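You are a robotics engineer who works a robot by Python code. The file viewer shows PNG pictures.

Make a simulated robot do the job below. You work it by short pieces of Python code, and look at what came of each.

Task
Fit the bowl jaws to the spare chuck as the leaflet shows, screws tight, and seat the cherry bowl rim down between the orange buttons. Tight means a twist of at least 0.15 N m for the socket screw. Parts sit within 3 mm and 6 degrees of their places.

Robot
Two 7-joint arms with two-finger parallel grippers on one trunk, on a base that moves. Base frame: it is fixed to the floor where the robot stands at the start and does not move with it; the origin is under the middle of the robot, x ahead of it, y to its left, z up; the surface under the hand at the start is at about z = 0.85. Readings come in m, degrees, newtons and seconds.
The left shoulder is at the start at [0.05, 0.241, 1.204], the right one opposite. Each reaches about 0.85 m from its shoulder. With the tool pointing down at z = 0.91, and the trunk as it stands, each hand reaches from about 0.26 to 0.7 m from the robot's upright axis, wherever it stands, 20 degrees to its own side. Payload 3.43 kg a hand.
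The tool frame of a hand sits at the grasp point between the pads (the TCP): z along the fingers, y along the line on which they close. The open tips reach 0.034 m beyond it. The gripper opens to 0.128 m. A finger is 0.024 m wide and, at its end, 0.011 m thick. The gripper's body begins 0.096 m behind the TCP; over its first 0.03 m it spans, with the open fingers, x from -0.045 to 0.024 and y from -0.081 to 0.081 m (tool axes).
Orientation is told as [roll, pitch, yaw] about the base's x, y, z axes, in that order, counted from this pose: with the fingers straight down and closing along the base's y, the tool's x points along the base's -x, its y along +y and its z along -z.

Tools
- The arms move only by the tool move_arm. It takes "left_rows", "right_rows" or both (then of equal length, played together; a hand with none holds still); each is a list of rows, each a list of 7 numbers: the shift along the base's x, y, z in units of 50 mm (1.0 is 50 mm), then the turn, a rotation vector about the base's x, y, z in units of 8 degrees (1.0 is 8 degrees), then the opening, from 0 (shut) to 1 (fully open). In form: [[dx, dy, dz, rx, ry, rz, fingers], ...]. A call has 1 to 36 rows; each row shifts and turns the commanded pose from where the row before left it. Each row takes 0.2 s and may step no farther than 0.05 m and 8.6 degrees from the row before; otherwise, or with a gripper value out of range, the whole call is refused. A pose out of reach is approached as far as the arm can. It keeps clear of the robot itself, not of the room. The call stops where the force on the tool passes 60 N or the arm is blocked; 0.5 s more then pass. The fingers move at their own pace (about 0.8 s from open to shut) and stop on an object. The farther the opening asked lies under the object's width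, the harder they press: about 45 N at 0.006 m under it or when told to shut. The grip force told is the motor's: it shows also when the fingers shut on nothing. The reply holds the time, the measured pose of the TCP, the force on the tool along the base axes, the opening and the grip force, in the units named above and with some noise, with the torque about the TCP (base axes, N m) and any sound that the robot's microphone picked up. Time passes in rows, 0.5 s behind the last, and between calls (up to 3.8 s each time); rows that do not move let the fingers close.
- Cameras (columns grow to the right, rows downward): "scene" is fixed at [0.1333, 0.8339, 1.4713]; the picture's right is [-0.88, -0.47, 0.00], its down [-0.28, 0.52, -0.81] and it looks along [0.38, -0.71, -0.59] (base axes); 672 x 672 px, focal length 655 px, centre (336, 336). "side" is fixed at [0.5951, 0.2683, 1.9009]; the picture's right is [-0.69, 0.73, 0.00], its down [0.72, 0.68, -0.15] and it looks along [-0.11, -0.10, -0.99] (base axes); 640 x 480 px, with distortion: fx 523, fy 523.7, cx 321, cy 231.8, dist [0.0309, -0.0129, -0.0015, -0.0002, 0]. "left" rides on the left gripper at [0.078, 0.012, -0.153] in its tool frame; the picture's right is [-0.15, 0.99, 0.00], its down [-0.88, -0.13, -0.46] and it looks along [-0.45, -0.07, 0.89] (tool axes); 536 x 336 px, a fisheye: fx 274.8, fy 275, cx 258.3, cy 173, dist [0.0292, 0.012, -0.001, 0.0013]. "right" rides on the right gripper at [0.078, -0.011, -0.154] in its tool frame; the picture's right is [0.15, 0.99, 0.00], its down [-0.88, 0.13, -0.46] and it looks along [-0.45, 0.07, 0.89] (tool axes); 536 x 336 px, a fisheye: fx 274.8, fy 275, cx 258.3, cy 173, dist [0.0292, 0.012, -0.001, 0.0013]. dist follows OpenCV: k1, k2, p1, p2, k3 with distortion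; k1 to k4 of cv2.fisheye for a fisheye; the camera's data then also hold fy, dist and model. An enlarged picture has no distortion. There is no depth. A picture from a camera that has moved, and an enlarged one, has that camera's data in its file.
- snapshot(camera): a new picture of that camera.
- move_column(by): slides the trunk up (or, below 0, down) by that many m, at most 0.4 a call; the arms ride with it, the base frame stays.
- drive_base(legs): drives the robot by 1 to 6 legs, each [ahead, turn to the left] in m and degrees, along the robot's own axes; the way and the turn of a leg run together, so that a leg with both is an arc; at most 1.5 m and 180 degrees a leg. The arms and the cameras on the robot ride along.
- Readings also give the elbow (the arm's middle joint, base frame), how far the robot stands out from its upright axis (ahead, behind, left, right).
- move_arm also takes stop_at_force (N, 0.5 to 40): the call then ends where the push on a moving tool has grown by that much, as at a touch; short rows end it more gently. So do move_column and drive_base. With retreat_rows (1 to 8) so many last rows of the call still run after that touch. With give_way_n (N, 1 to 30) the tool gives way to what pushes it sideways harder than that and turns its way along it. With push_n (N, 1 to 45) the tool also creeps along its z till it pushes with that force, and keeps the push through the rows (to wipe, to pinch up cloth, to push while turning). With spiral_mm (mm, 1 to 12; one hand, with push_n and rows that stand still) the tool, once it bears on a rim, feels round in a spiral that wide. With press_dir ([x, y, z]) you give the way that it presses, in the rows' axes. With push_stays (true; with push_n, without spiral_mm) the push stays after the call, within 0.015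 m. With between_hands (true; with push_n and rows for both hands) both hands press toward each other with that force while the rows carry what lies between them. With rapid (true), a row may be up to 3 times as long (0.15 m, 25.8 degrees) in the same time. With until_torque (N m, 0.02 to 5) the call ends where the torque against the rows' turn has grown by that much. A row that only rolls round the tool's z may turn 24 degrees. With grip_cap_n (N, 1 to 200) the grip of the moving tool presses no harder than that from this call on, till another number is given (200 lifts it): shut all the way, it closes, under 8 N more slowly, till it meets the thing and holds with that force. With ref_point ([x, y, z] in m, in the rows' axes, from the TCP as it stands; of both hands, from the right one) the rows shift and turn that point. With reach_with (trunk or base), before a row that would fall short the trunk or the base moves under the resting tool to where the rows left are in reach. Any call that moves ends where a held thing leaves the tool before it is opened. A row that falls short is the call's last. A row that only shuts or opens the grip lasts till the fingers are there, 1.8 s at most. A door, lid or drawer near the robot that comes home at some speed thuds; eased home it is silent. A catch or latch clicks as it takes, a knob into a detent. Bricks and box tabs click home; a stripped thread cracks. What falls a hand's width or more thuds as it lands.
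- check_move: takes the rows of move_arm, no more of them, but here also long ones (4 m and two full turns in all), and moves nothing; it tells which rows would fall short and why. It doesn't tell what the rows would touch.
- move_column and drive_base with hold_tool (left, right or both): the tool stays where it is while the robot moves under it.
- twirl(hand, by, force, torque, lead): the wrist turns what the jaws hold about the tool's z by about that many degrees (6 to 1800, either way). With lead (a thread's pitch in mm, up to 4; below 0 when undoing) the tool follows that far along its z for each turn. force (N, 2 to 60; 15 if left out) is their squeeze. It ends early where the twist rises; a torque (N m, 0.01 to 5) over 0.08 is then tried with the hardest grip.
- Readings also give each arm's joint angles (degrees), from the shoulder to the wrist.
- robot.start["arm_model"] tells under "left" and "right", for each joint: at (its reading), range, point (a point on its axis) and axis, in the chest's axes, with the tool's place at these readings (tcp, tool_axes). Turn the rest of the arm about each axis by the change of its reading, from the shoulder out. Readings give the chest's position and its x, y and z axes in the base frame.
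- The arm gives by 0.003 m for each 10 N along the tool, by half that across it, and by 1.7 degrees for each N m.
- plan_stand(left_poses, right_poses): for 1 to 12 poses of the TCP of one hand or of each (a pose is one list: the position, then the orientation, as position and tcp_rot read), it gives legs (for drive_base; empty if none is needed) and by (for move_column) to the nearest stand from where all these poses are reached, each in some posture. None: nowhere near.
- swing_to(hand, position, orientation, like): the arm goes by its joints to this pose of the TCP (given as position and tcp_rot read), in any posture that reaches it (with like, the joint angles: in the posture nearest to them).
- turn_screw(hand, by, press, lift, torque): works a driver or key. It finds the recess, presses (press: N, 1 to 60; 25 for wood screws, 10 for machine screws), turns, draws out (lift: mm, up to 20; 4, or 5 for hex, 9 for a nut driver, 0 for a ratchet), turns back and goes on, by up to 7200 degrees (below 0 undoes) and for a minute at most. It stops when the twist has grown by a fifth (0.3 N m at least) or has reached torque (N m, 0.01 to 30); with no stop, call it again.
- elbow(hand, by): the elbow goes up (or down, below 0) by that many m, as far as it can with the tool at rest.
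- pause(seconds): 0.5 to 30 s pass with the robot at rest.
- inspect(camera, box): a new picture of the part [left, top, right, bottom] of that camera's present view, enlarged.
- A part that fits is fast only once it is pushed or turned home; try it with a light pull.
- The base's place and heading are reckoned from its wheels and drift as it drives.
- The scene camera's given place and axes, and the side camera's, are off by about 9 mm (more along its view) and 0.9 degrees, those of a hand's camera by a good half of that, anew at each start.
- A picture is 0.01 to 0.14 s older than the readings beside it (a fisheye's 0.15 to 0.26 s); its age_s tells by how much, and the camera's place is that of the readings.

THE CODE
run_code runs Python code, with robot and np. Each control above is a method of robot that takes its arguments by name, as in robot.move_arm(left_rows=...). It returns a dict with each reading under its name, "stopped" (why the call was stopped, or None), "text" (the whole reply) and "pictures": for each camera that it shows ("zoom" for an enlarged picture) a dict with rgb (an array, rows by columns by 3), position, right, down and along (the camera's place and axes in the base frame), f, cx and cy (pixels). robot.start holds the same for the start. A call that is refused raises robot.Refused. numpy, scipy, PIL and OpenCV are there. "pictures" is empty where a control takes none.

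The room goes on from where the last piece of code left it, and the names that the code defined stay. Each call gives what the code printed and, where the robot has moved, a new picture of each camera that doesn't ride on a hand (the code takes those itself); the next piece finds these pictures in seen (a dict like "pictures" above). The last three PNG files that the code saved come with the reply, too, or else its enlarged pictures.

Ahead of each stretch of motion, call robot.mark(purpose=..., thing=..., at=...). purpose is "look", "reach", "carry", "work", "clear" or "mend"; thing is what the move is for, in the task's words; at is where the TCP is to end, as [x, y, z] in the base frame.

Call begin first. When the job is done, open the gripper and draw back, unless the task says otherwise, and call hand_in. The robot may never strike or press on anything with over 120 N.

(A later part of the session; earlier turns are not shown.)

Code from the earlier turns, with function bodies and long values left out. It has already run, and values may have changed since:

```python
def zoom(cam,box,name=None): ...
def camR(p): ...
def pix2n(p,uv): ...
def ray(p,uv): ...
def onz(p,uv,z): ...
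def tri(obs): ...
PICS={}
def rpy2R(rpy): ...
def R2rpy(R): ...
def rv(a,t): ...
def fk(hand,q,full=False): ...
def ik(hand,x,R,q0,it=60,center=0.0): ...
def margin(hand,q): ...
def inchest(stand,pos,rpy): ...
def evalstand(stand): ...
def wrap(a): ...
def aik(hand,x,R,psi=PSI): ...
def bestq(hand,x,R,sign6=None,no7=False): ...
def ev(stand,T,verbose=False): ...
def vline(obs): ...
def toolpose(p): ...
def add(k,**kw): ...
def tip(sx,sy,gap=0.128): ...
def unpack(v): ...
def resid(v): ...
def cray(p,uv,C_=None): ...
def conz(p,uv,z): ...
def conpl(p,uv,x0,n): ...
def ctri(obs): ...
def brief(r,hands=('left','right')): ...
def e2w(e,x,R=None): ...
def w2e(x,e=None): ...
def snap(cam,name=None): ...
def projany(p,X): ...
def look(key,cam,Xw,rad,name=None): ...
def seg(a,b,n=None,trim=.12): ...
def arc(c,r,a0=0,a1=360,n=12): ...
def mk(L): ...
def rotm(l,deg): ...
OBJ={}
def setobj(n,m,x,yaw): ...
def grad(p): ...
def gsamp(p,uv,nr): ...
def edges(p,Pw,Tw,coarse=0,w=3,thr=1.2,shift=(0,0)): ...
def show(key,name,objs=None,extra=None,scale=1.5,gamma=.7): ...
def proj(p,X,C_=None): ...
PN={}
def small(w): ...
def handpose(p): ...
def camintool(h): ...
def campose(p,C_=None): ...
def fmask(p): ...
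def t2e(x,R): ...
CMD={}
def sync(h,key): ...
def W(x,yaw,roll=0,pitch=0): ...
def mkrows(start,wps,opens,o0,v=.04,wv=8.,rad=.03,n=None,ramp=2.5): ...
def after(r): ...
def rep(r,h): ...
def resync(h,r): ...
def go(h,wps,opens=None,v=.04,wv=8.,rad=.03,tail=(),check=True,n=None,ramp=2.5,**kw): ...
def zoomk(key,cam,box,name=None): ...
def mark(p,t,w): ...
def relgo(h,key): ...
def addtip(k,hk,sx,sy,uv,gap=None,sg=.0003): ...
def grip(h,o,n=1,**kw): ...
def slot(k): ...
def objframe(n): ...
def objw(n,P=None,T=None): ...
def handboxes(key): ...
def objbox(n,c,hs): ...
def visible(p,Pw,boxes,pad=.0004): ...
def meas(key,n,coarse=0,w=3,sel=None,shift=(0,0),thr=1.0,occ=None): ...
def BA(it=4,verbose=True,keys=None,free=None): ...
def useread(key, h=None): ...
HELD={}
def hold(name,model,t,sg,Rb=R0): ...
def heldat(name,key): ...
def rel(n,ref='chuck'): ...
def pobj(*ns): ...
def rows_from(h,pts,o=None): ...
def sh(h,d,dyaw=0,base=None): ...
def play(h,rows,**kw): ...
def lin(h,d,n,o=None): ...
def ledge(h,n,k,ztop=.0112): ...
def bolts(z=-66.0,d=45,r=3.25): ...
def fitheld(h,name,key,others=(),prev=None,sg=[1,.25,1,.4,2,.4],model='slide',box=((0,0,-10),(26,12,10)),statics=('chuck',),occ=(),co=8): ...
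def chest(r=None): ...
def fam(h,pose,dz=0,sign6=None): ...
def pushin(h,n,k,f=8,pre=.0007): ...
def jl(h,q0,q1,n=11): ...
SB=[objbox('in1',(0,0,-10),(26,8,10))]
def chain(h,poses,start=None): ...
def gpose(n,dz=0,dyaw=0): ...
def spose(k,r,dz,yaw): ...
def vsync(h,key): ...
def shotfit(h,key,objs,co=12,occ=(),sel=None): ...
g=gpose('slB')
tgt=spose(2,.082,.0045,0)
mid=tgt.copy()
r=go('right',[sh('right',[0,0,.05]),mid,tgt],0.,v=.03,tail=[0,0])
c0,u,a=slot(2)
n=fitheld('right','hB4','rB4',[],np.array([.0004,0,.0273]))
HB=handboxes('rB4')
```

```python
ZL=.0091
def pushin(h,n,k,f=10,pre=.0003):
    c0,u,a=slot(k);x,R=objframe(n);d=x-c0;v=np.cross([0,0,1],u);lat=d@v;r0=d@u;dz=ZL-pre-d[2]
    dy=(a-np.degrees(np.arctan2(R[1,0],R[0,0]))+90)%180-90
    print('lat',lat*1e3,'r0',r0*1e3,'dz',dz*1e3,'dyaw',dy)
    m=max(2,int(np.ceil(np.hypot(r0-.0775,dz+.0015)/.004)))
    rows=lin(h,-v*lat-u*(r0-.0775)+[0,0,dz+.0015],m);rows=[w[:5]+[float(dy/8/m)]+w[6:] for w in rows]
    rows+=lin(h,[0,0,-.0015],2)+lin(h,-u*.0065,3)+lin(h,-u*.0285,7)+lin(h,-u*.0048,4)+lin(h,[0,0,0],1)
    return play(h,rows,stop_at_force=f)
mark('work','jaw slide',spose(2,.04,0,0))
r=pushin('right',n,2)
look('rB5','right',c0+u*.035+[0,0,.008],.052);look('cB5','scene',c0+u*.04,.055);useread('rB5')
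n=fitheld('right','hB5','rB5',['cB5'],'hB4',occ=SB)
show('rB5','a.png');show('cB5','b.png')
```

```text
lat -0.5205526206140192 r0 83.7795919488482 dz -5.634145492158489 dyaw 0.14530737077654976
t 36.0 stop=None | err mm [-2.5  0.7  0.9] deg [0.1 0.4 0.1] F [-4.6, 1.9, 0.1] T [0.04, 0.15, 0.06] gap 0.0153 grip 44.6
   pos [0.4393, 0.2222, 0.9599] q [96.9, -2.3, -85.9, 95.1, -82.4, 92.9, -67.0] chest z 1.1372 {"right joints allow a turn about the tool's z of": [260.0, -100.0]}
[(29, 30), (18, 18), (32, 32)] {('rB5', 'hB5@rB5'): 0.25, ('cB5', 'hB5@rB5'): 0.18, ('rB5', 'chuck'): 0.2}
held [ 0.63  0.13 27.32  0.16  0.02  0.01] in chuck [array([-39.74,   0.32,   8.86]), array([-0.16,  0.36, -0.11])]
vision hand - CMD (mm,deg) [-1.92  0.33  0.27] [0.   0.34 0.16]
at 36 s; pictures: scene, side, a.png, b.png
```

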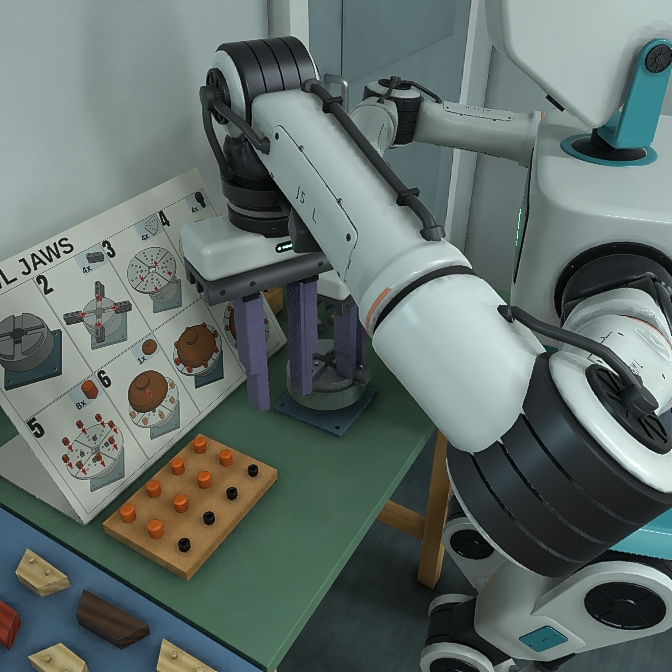

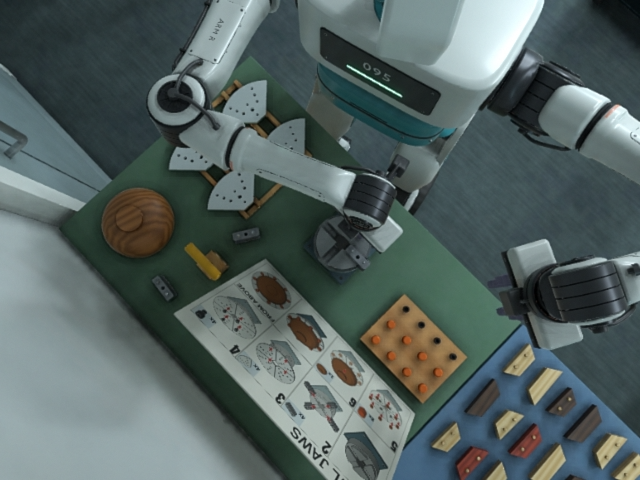

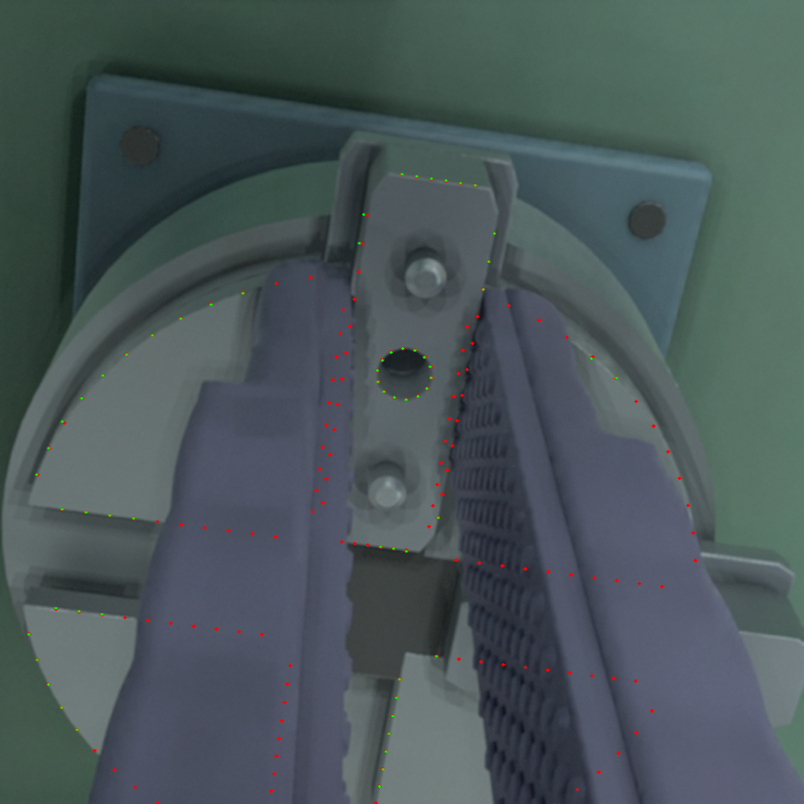

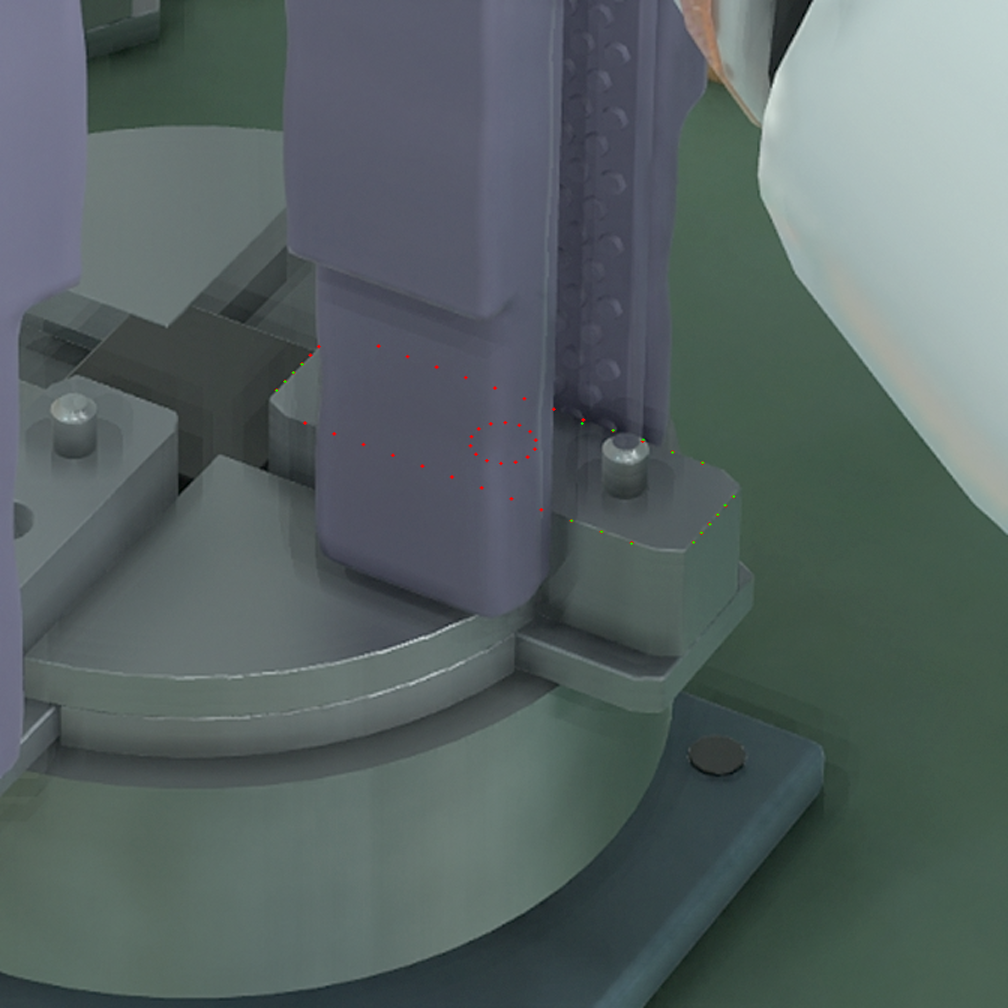

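```python
mark('clear','jaw slide',sh('right',[0,0,.03]))
r=grip('right',.28)
g=gpose('slC');mark('reach','jaw slide',g)
w=gpose('slC',.085);w[:2]+=[-.01,.015]
r=go('right',[sh('right',[0,0,.035]),w,gpose('slC',.035),g],.28,v=.035,tail=[.28])
look('rC3','right',OBJ['slC'][1][:3],.04);shotfit('right','rC3',['slC']);vsync('right','rC3');show('rC3','a.png')
```

```text
t 37.2 stop=None | err mm [-2.5  0.7  0.9] deg [0.1 0.4 0.2] F [0.3, 0.3, 0.5] T [0.0, 0.02, -0.02] gap 0.0355 grip 0.0
   pos [0.4393, 0.2222, 0.9599] q [96.9, -2.4, -85.8, 95.1, -82.4, 93.0, -66.9] chest z 1.1373 {'left_mean force': [-0.2, -0.13, -0.2], 'right_mean force': [-0.36, 0.07, 0.11], "right joints allow a turn about the tool's z of": [260.0, -100.0]}
t 39.8 stop=None | err mm [ 1.7 -1.4 -2.4] deg [0.1 0.1 0.4] F [0.1, -0.4, 0.6] T [0.01, -0.01, 0.02] gap 0.0355 grip 0.1
   pos [0.5963, 0.0648, 0.8922] q [89.0, 29.0, -90.5, 99.6, -91.1, 89.0, -62.8] chest z 1.1373 {"right joints allow a turn about the tool's z of": [230.0, -110.0]}
[(49, 50)] {'slC': 0.43}
slC in tool [ 2.22  0.32 25.9 ] yaw -0.26
vision hand - CMD (mm,deg) [ 1.67 -1.54 -1.11] [0.11 0.05 0.26]
at 40 s; pictures: scene, side, a.png
```

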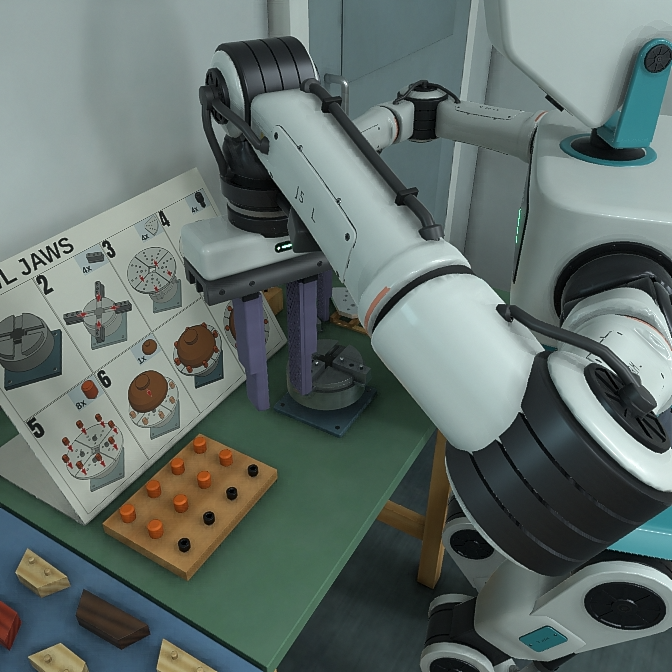

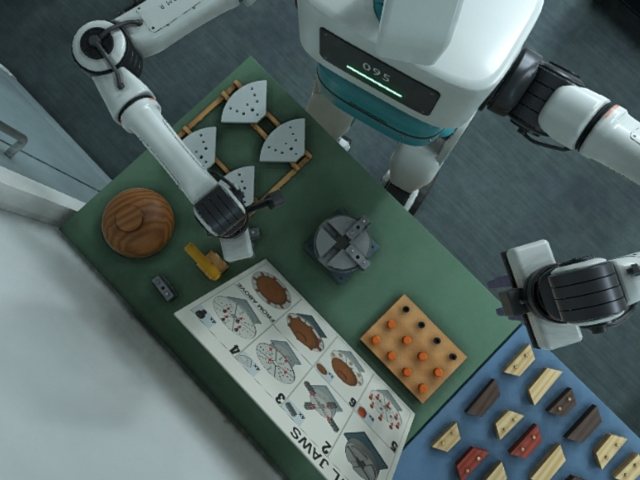

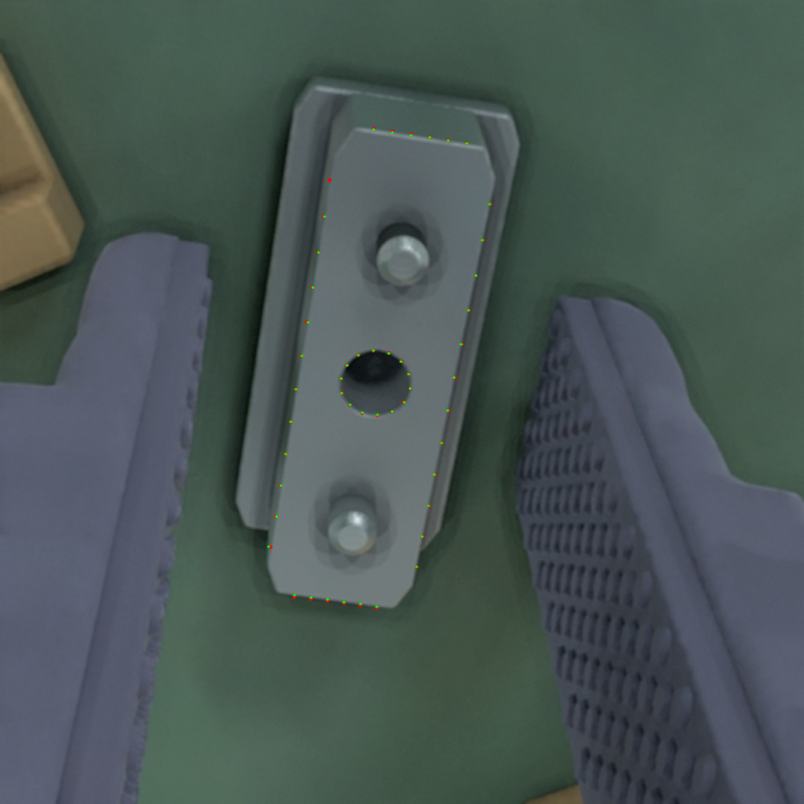

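```python
r=play('right',lin('right',[-.0012,.0008,.0017],1,o=.22))
r=grip('right',0.);assert 0.011<r['right_finger_gap']<0.02
mark('carry','jaw slide',spose(0,.04,0,0))
tgt=spose(0,.082,.0045,0);mid=tgt.copy();mid[:3]+=[.008,-.055,.004];mid[5]-=6
r=go('right',[sh('right',[0,0,.055]),mid,tgt],0.,v=.03,tail=[0,0])
c0,u,a=slot(0)
setobj('in2','slide',slot(2)[0]+slot(2)[1]*.0398+[0,0,.009],slot(2)[2]);SB=[objbox(q_,(0,0,-10),(26,8,10)) for q_ in('in1','in2')]
look('rC4','right',c0+u*.05+[0,0,.005],.065);look('cC4','scene',c0+u*.06,.055);useread('rC4')
n=fitheld('right','hC4','rC4',[],np.array([.001,0,.027]),occ=SB)
show('rC4','a.png');show('cC4','b.png',[n,'chuck'])
```

```text
t 40.6 stop=None | err mm [-0.1  2.3 -2.2] deg [0.1 0.1 0.1] F [0.7, -0.8, -0.2] T [0.01, -0.01, -0.03] gap 0.0287 grip 0.0
   pos [0.595, 0.0677, 0.893] q [89.2, 28.7, -90.3, 99.6, -90.8, 89.3, -62.6] chest z 1.1372 {"right joints allow a turn about the tool's z of": [230.0, -110.0]}
t 41.8 stop=None | err mm [-0.1  2.3 -2.2] deg [0.1 0.  0.1] F [0.2, -0.7, -0.2] T [0.01, -0.02, 0.0] gap 0.0159 grip 45.4
   pos [0.595, 0.0677, 0.893] q [89.2, 28.8, -90.3, 99.7, -90.8, 89.3, -62.6] chest z 1.1373 {'left_mean force': [-0.45, -0.05, 0.12], 'right_mean force': [-0.05, 0.06, -0.14], "right joints allow a turn about the tool's z of": [230.0, -110.0]}
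t 44.1 stop=None | err mm [0.7 1.6 0.3] deg [ 0.1  0.  -0.3] F [-0.6, -0.7, -2.3] T [-0.02, -0.03, 0.0] gap 0.0159 grip 45.5
   pos [0.5615, 0.2193, 0.9642] q [96.6, 0.5, -86.6, 75.9, -84.4, 94.8, -88.7] chest z 1.1351 {'left_mean force': [0.31, -0.02, 0.0], 'right_mean force': [0.41, 0.58, -1.29], "right joints allow a turn about the tool's z of": [260.0, -80.0]}
[(30, 30), (48, 66)] {('rC4', 'hC4@rC4'): 0.27, ('rC4', 'chuck'): 0.59}
held [ 0.52  0.06 26.06 -0.01  0.12 -0.21] in chuck [array([81.57,  1.28, 14.08]), array([ 0.1 ,  0.19, -0.03])]
vision hand - CMD (mm,deg) [ 0.16  1.17 -0.66] [ 0.08  0.06 -0.24]
at 44 s; pictures: scene, side, a.png, b.png
```

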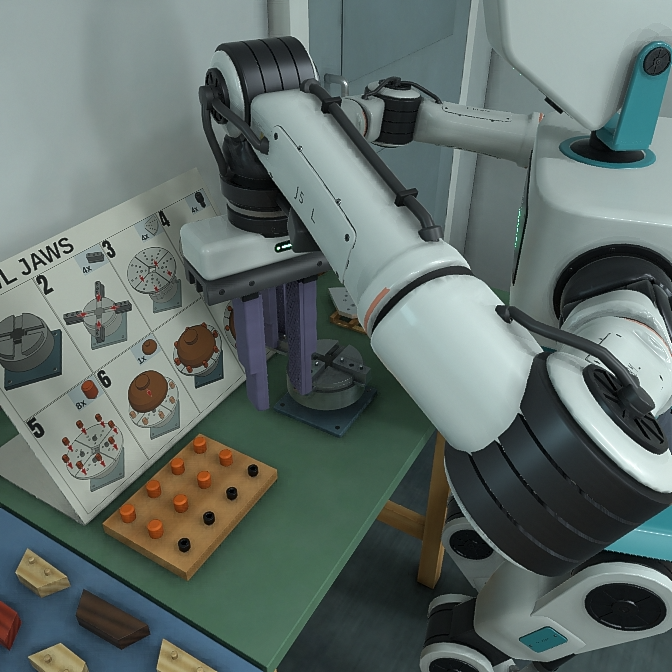

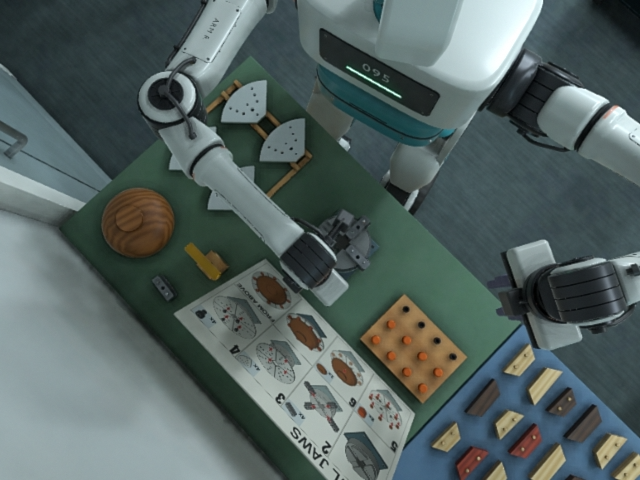

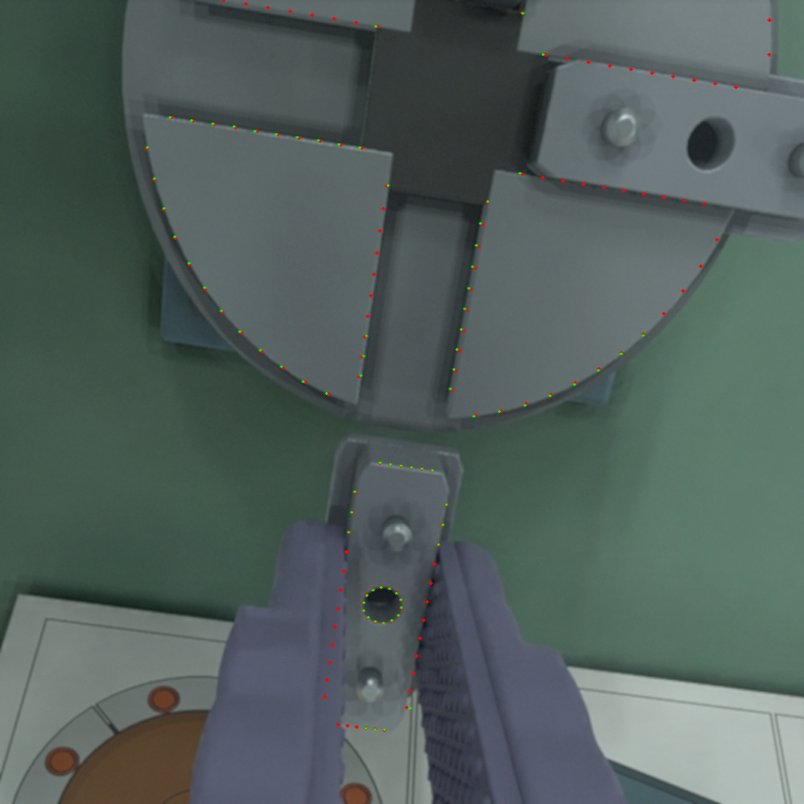

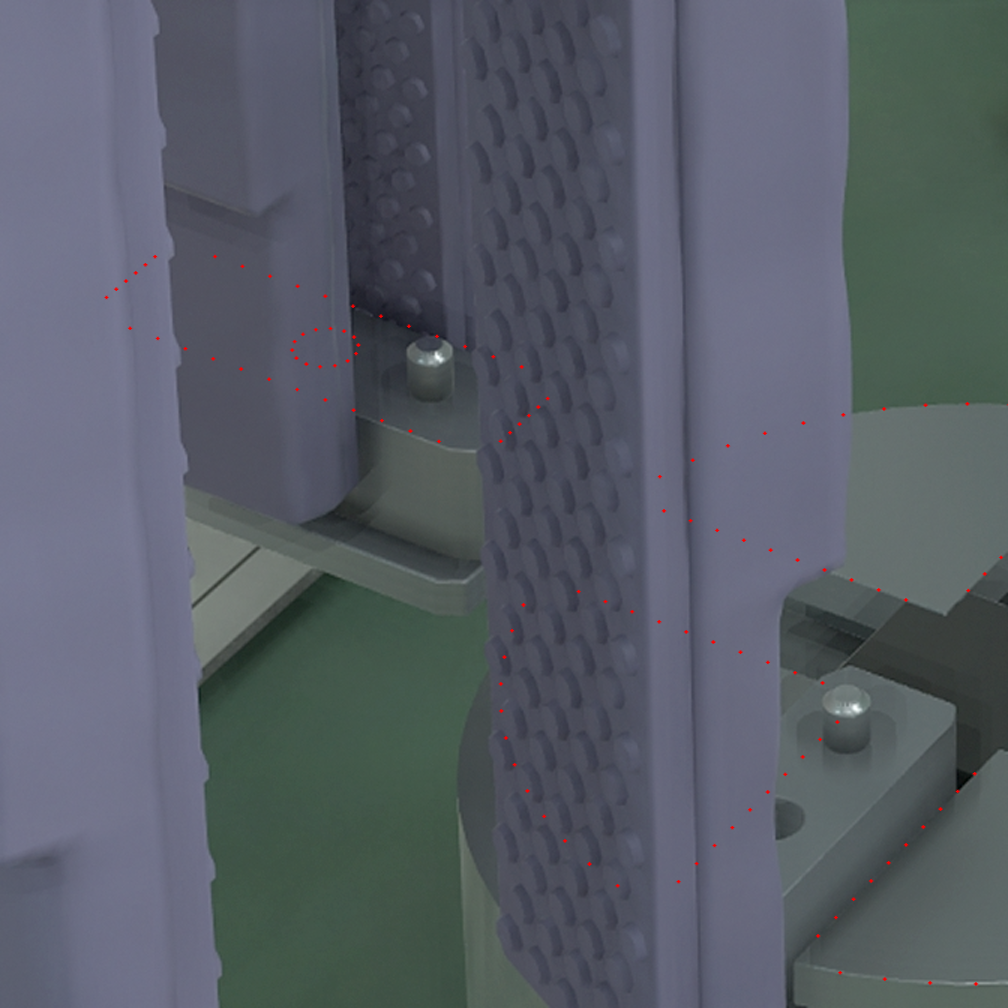

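```python
print(meas('rC4','chuck',0,4),meas('rC4','in1',4,occ=[]));BA(4,False);print(meas('rC4','chuck',0,2.5),meas('rC4','in1',0),meas('rC4',n,0))
meas('cC4',n,0,occ=handboxes('rC4')+handboxes('l2_ch'))
st=BA(4);print({k:round(v,2) for k,v in st.items() if k[0] in('rC4','cC4')})
print(HELD['hC4'][1]*[1e3,1e3,1e3,57.3,57.3,57.3],rel(n),rel('in1'));vsync('right','rC4');show('rC4','c.png')
mark('work','jaw slide',spose(0,.04,0,0))
r=pushin('right',n,0)
look('rC5','right',c0+u*.02+[0,0,.005],.06);useread('rC5')
n=fitheld('right','hC5','rC5',[],'hC4',occ=SB)
show('rC5','a.png')
```

```text
(66, 66, array([0., 0.])) (40, 40, array([1., 1.]))
(59, 66, array([0., 0.])) (40, 40, array([0., 0.])) (30, 30, array([0., 0.]))
scene [-2.36 -3.69 -5.74] [ 0.382  0.044 -0.566] sd [1.36 0.67 0.94]
side [-1.94 -0.32 -4.93] [-0.27   0.187 -0.263] sd [1.36 1.35 0.89]
left [ 2.97  4.83 -4.09] [-0.387  0.134  0.569] sd [0.3  0.35 0.34]
right [-5.67  2.78  4.91] [-0.173 -0.216 -0.009] sd [0.28 0.3  0.34]
EP {0: array([0., 0., 0.]), 1: array([ 0.48, -3.2 , -0.14])} SC {'chuck': 0.0023, 'slide': 0.0012, 'plate': 0.0024, 'screw': 0.0, 'bolts': -0.0}
bad {}
{('rC4', 'hC4@rC4'): np.float64(0.31), ('rC4', 'chuck'): np.float64(0.26), ('rC4', 'in1'): np.float64(0.22), ('cC4', 'hC4@rC4'): np.float64(0.33)}
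[ 0.5623  0.0649 26.0902 -0.1796  0.0366 -0.3063] (array([81.6182,  1.1417, 13.6978]), array([0.2856, 0.0797, 0.1465])) (array([ 0.207 , 39.7281,  8.7346]), array([ 0.    ,  0.    , 89.9334]))
vision hand - CMD (mm,deg) [ 0.15  0.94 -1.14] [ 0.11  0.04 -0.22]
lat 1.1416571491091982 r0 81.61818570652692 dz -4.8978097365265665 dyaw -0.14650428997600784
t 47.1 stop=stopped in row 12 (right hand): the force on the tool changed by as much as was asked; the commanded pose now lies on the row's line, as far along as the tool got | err mm [22.3 -0.4  1.6] deg [-0.1 -0.4 -0.1] F [2.1, -0.9, -2.8] T [-0.05, -0.12, 0.05] gap 0.0159 grip 45.3
   pos [0.5393, 0.2185, 0.9594] q [96.4, 0.8, -86.7, 80.8, -84.6, 94.3, -84.0] chest z 1.1351 {"right joints allow a turn about the tool's z of": [260.0, -80.0], 'stopped in row 12 (right hand)': "the force on the tool changed by as much as was asked; the commanded pose now lies on the row's line, as far along as the tool got"}
[(27, 30), (78, 89)] {('rC5', 'hC5@rC5'): 0.25, ('rC5', 'chuck'): 0.37}
held [ 0.59  0.05 25.85 -0.    0.22 -0.1 ] in chuck [array([60.33,  0.09,  9.67]), array([-0.04, -0.11, -0.26])]
vision hand - CMD (mm,deg) [ 0.21 -0.14 -0.94] [-0.04 -0.32 -0.06]
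at 47 s; pictures: scene, side, c.png, a.png
```

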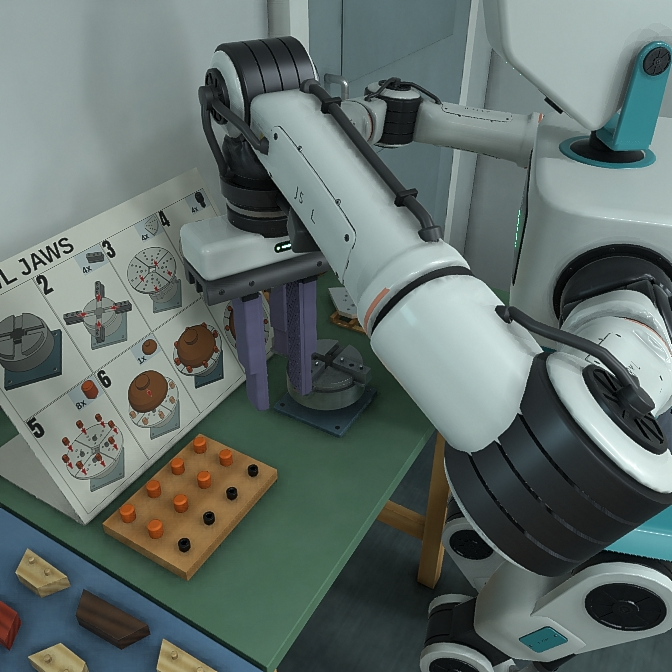

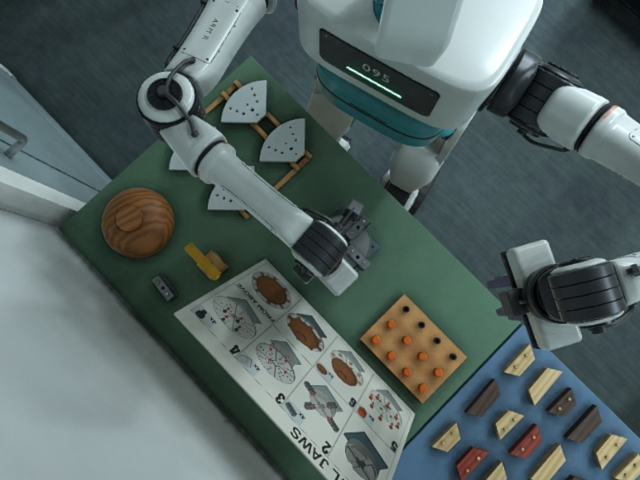

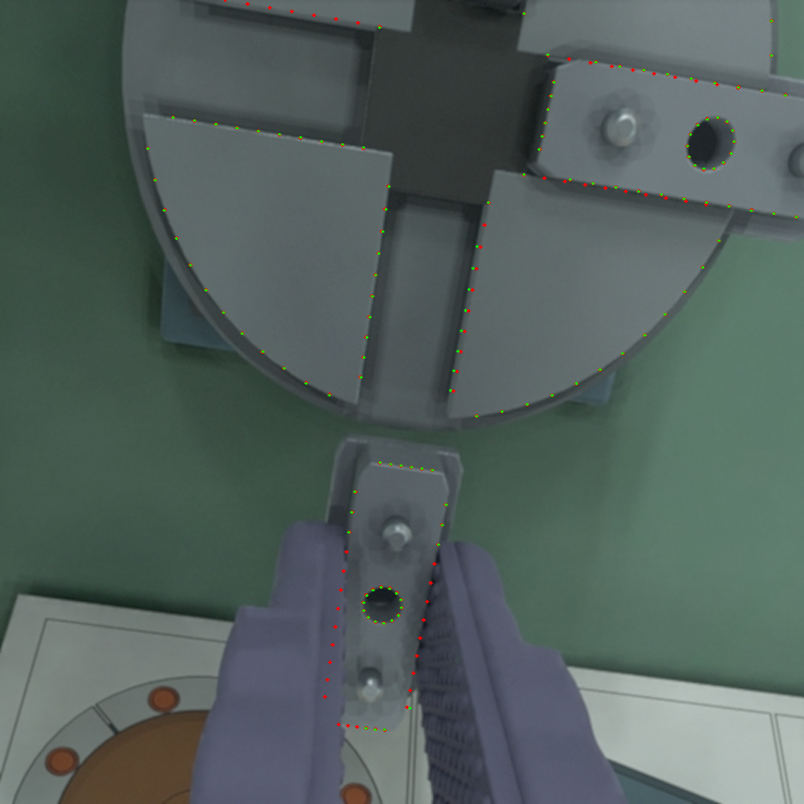

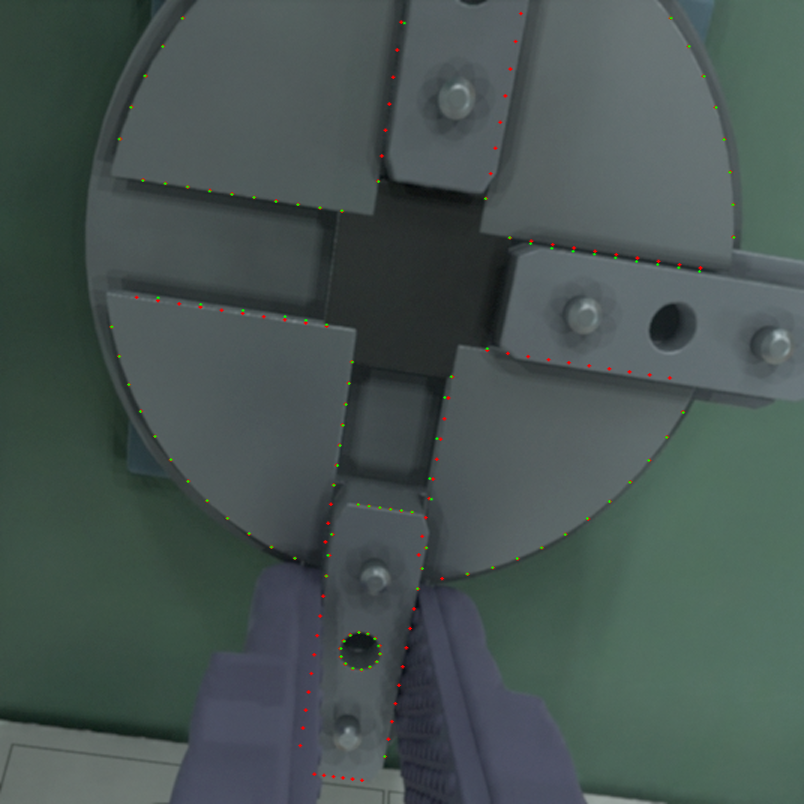

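```python
look('lC5','left',c0+u*.05+[0,0,.003],.035,'a.png');look('cC5','scene',c0+u*.05,.035,'b.png');look('rC5b','right',c0+u*.05,.025,'c.png')
```

```text
at 47 s; pictures: a.png, b.png, c.png
```

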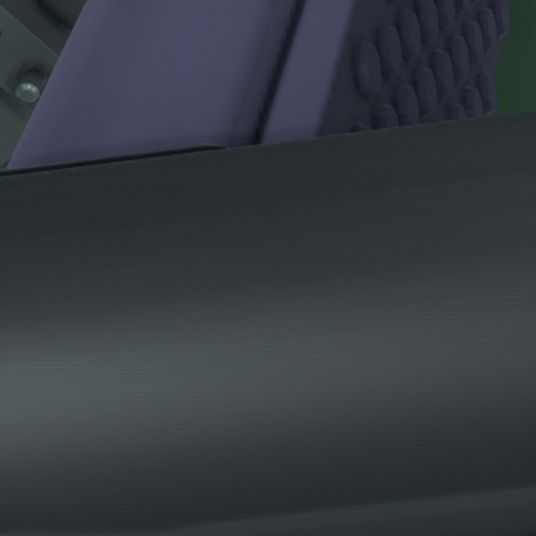

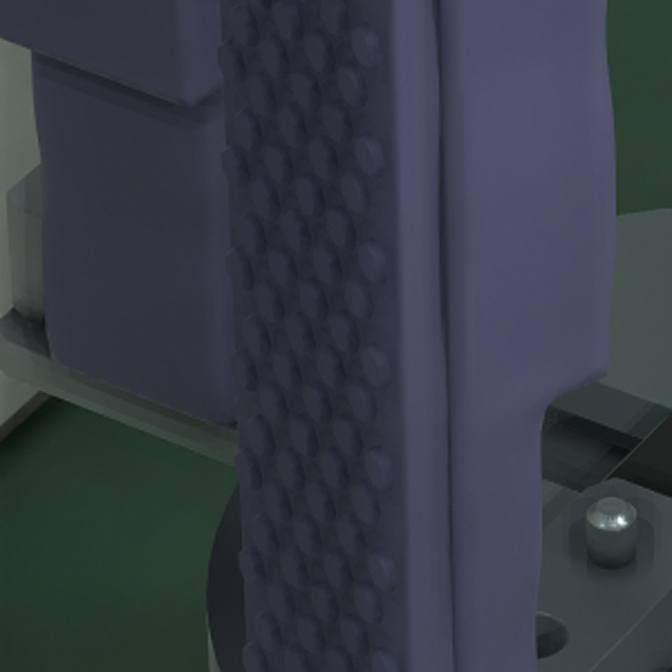

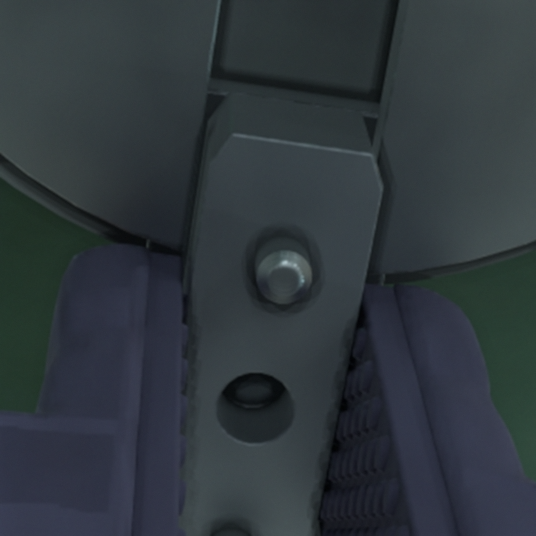

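```python
mark('mend','jaw slide',sh('right',[0,0,.002]))
r=grip('right',.17)
r=play('right',lin('right',u*.001+[0,0,.002],1)+lin('right',[0,0,0],1))
r=grip('right',0.)
look('rC6','right',c0+u*.03+[0,0,.005],.06);useread('rC6')
n=fitheld('right','hC6','rC6',[],np.array([.001,0,.0285]),occ=SB);show('rC6','a.png')
```

```text
t 47.9 stop=None | err mm [-2.   1.1 -0.5] deg [ 0.1  0.3 -0.2] F [0.7, -1.3, -0.1] T [0.0, -0.05, 0.01] gap 0.0217 grip 0.0
   pos [0.5373, 0.2196, 0.9589] q [96.3, 0.8, -86.6, 80.6, -84.2, 94.3, -84.2] chest z 1.1351 {'left_mean force': [-0.48, 0.04, -0.18], 'right_mean force': [1.7, -0.49, -1.01], "right joints allow a turn about the tool's z of": [260.0, -80.0]}
t 48.6 stop=None | err mm [-1.5  1.   0.3] deg [ 0.1  0.3 -0.2] F [0.6, -0.1, -0.2] T [0.02, 0.01, -0.01] gap 0.0217 grip 0.1
   pos [0.5388, 0.2195, 0.9617] q [96.4, 0.9, -86.4, 80.4, -84.0, 94.5, -84.5] chest z 1.1351 {"right joints allow a turn about the tool's z of": [260.0, -80.0]}
t 49.4 stop=None | err mm [-1.6  0.9  0.3] deg [ 0.1  0.4 -0.2] F [-0.5, 0.2, 0.3] T [-0.02, 0.0, -0.04] gap 0.0155 grip 44.9
   pos [0.5387, 0.2194, 0.9617] q [96.4, 0.9, -86.4, 80.4, -84.0, 94.5, -84.4] chest z 1.1351 {'left_mean force': [-0.35, -0.27, 0.28], 'right_mean force': [-0.22, -0.07, 0.01], "right joints allow a turn about the tool's z of": [260.0, -80.0]}
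[(29, 31), (66, 80)] {('rC6', 'hC6@rC6'): 0.28, ('rC6', 'chuck'): 0.35}
held [-0.48  0.   28.48  0.02  0.8  -0.02] in chuck [array([60.99,  0.08,  9.38]), array([ 0.02,  1.12, -0.42])]
vision hand - CMD (mm,deg) [-0.89 -0.1  -0.61] [ 0.04  0.32 -0.14]
at 49 s; pictures: scene, side, a.png
```

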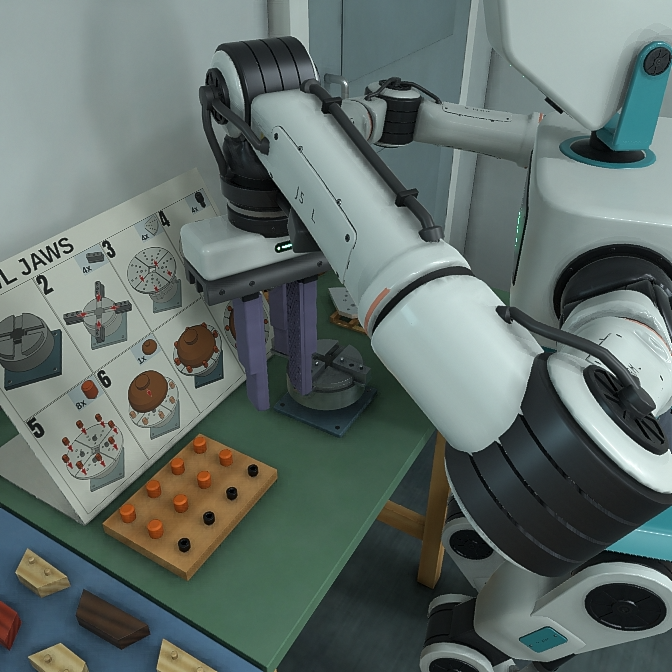

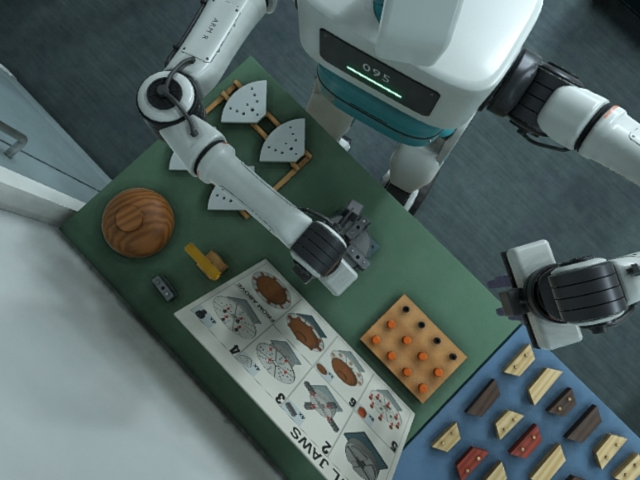

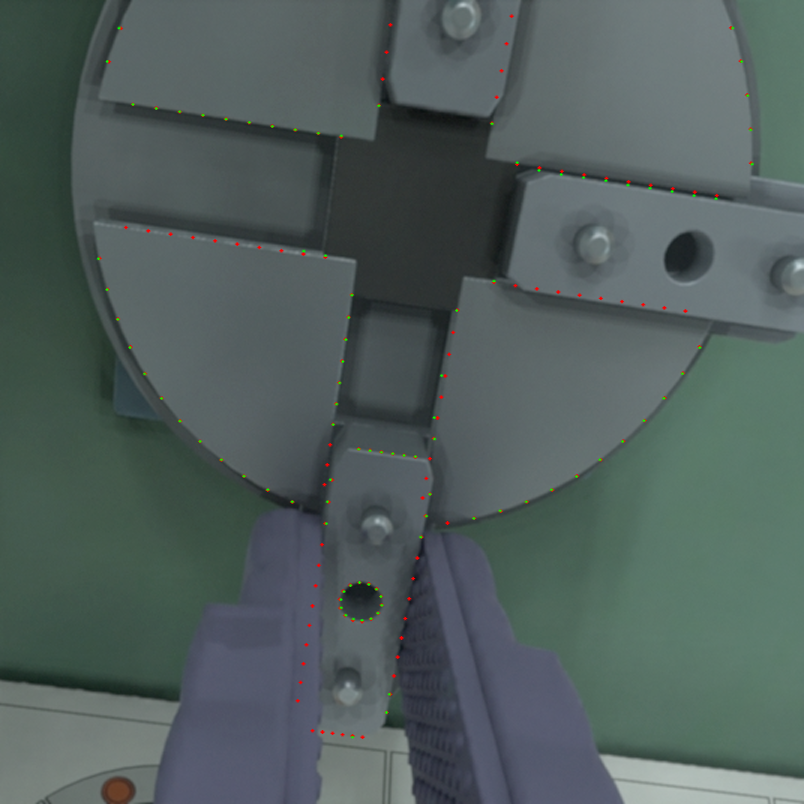

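```python
vsync('right','rC6')
mark('work','jaw slide',sh('right',-u*.021))
first=lin('right',-u*.001+[0,0,.0002],1);first[0][4]=-0.9/8
r=play('right',first+lin('right',-u*.0175,5)+lin('right',-u*.0048,4)+lin('right',[0,0,0],1),stop_at_force=10)
look('rC7','right',c0+u*.015+[0,0,.005],.06);useread('rC7')
n=fitheld('right','hC7','rC7',[],'hC6',occ=SB);show('rC7','a.png')
```

```text
vision hand - CMD (mm,deg) [-0.89 -0.1  -0.61] [ 0.04  0.32 -0.14]
t 52.0 stop=None | err mm [0.1 0.3 1.2] deg [-0.  -0.2 -0. ] F [2.8, 0.8, 0.2] T [0.08, -0.17, 0.01] gap 0.0155 grip 44.9
   pos [0.5162, 0.2194, 0.9622] q [97.0, 0.6, -86.5, 85.3, -84.5, 94.2, -79.2] chest z 1.1351 {"right joints allow a turn about the tool's z of": [270.0, -90.0]}
[(31, 31), (65, 74)] {('rC7', 'hC7@rC7'): 0.22, ('rC7', 'chuck'): 0.4}
held [-0.35 -0.06 28.53 -0.03  2.21 -0.19] in chuck [array([39.66,  0.01,  9.71]), array([ 0.05,  0.98, -0.23])]
vision hand - CMD (mm,deg) [ 1.33 -0.03  0.18] [-0.01 -0.32  0.02]
at 52 s; pictures: scene, side, a.png
```

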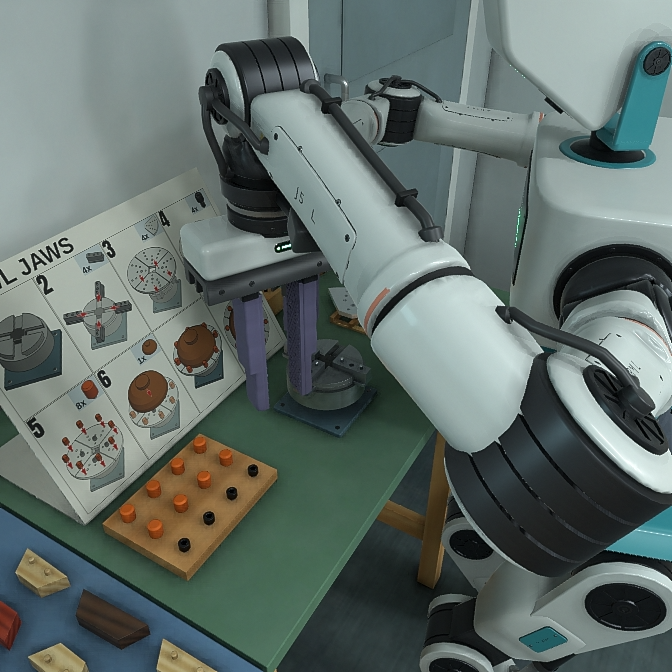

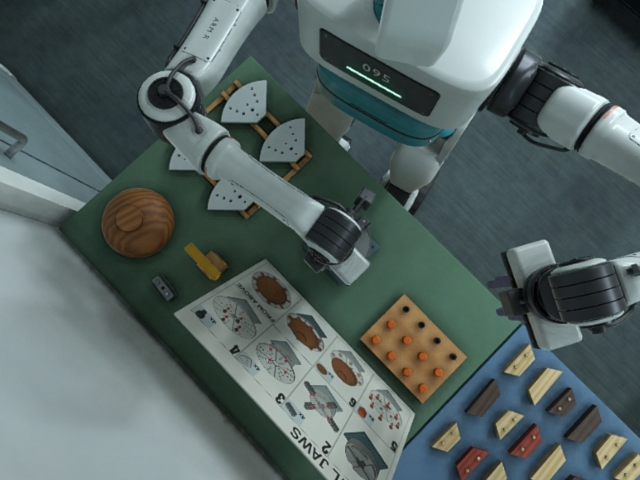

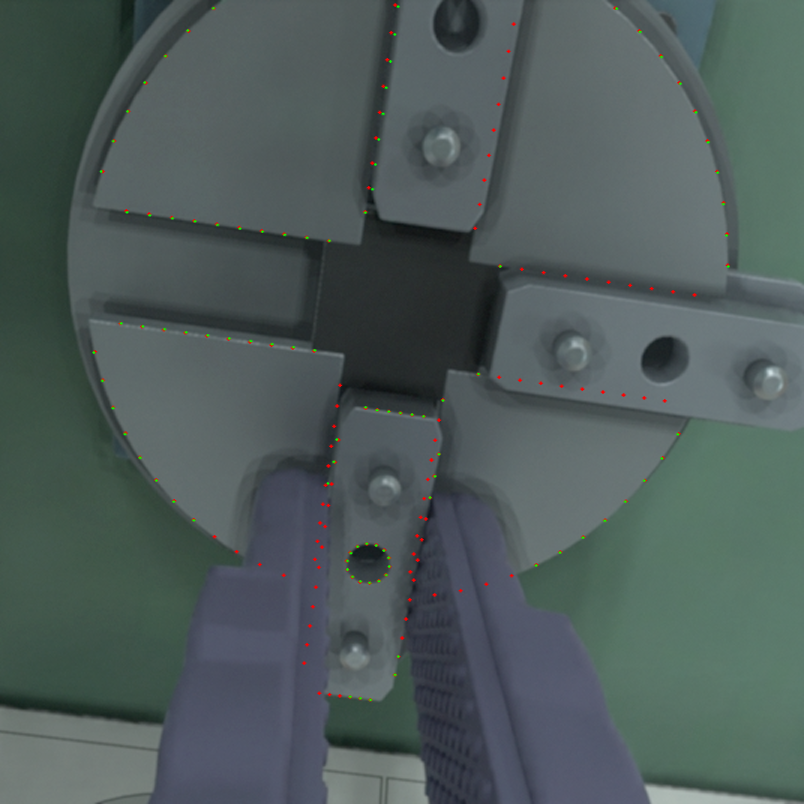

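```python
setobj('in0','slide',slot(0)[0]+slot(0)[1]*.0398+[0,0,.009],slot(0)[2])
SB=[objbox(q_,(0,0,-10),(26,8,10)) for q_ in('in0','in1','in2')]
zoomk('c_lc','scene',[165,150,235,220],'a.png');zoomk('s_lc','side',[140,270,220,330],'b.png')
x,R=handpose(PICS['l_f'])
for k,uvs in [('c_rf',[(22,210),(143,329),(317,178),(108,85),(228,60),(170,195)])]:
    print((conpl(PICS[k],uvs,x+R[:,1]*.012,R[:,1])-x)@R*1e3)
print('wall',conz(PICS['s_wall'],[(126,230),(350,479)],0.848))
print('key',ctri([(PICS['s_CD'],(315,233)),(PICS['c_C'],(172,160))]),conz(PICS['s_CD'],[(240,155),(388,308)],.955))
print('bowl',ctri([(PICS['s_wall'],(273,210)),(PICS['c_C'],(368,38))]))
```

```text
[[  63.6425   12.     -165.7361]
 [  81.6982   12.     -153.1699]
 [ 100.3389   12.     -176.872 ]
 [  72.4794   12.     -183.7697]
 [  86.9753   12.     -189.4559]
 [  82.4514   12.     -171.3029]]
wall [[ 0.8454 -0.2231  0.848 ]
 [ 0.8603  0.0991  0.848 ]]
key (array([0.6834, 0.06  , 0.9577]), [0.05, 0.05]) [[0.6825 0.0193 0.955 ]
 [0.6846 0.0979 0.955 ]]
bowl (array([ 0.7278, -0.1136,  0.9061]), [0.05, 0.05])
at 52 s; pictures: a.png, b.png
```

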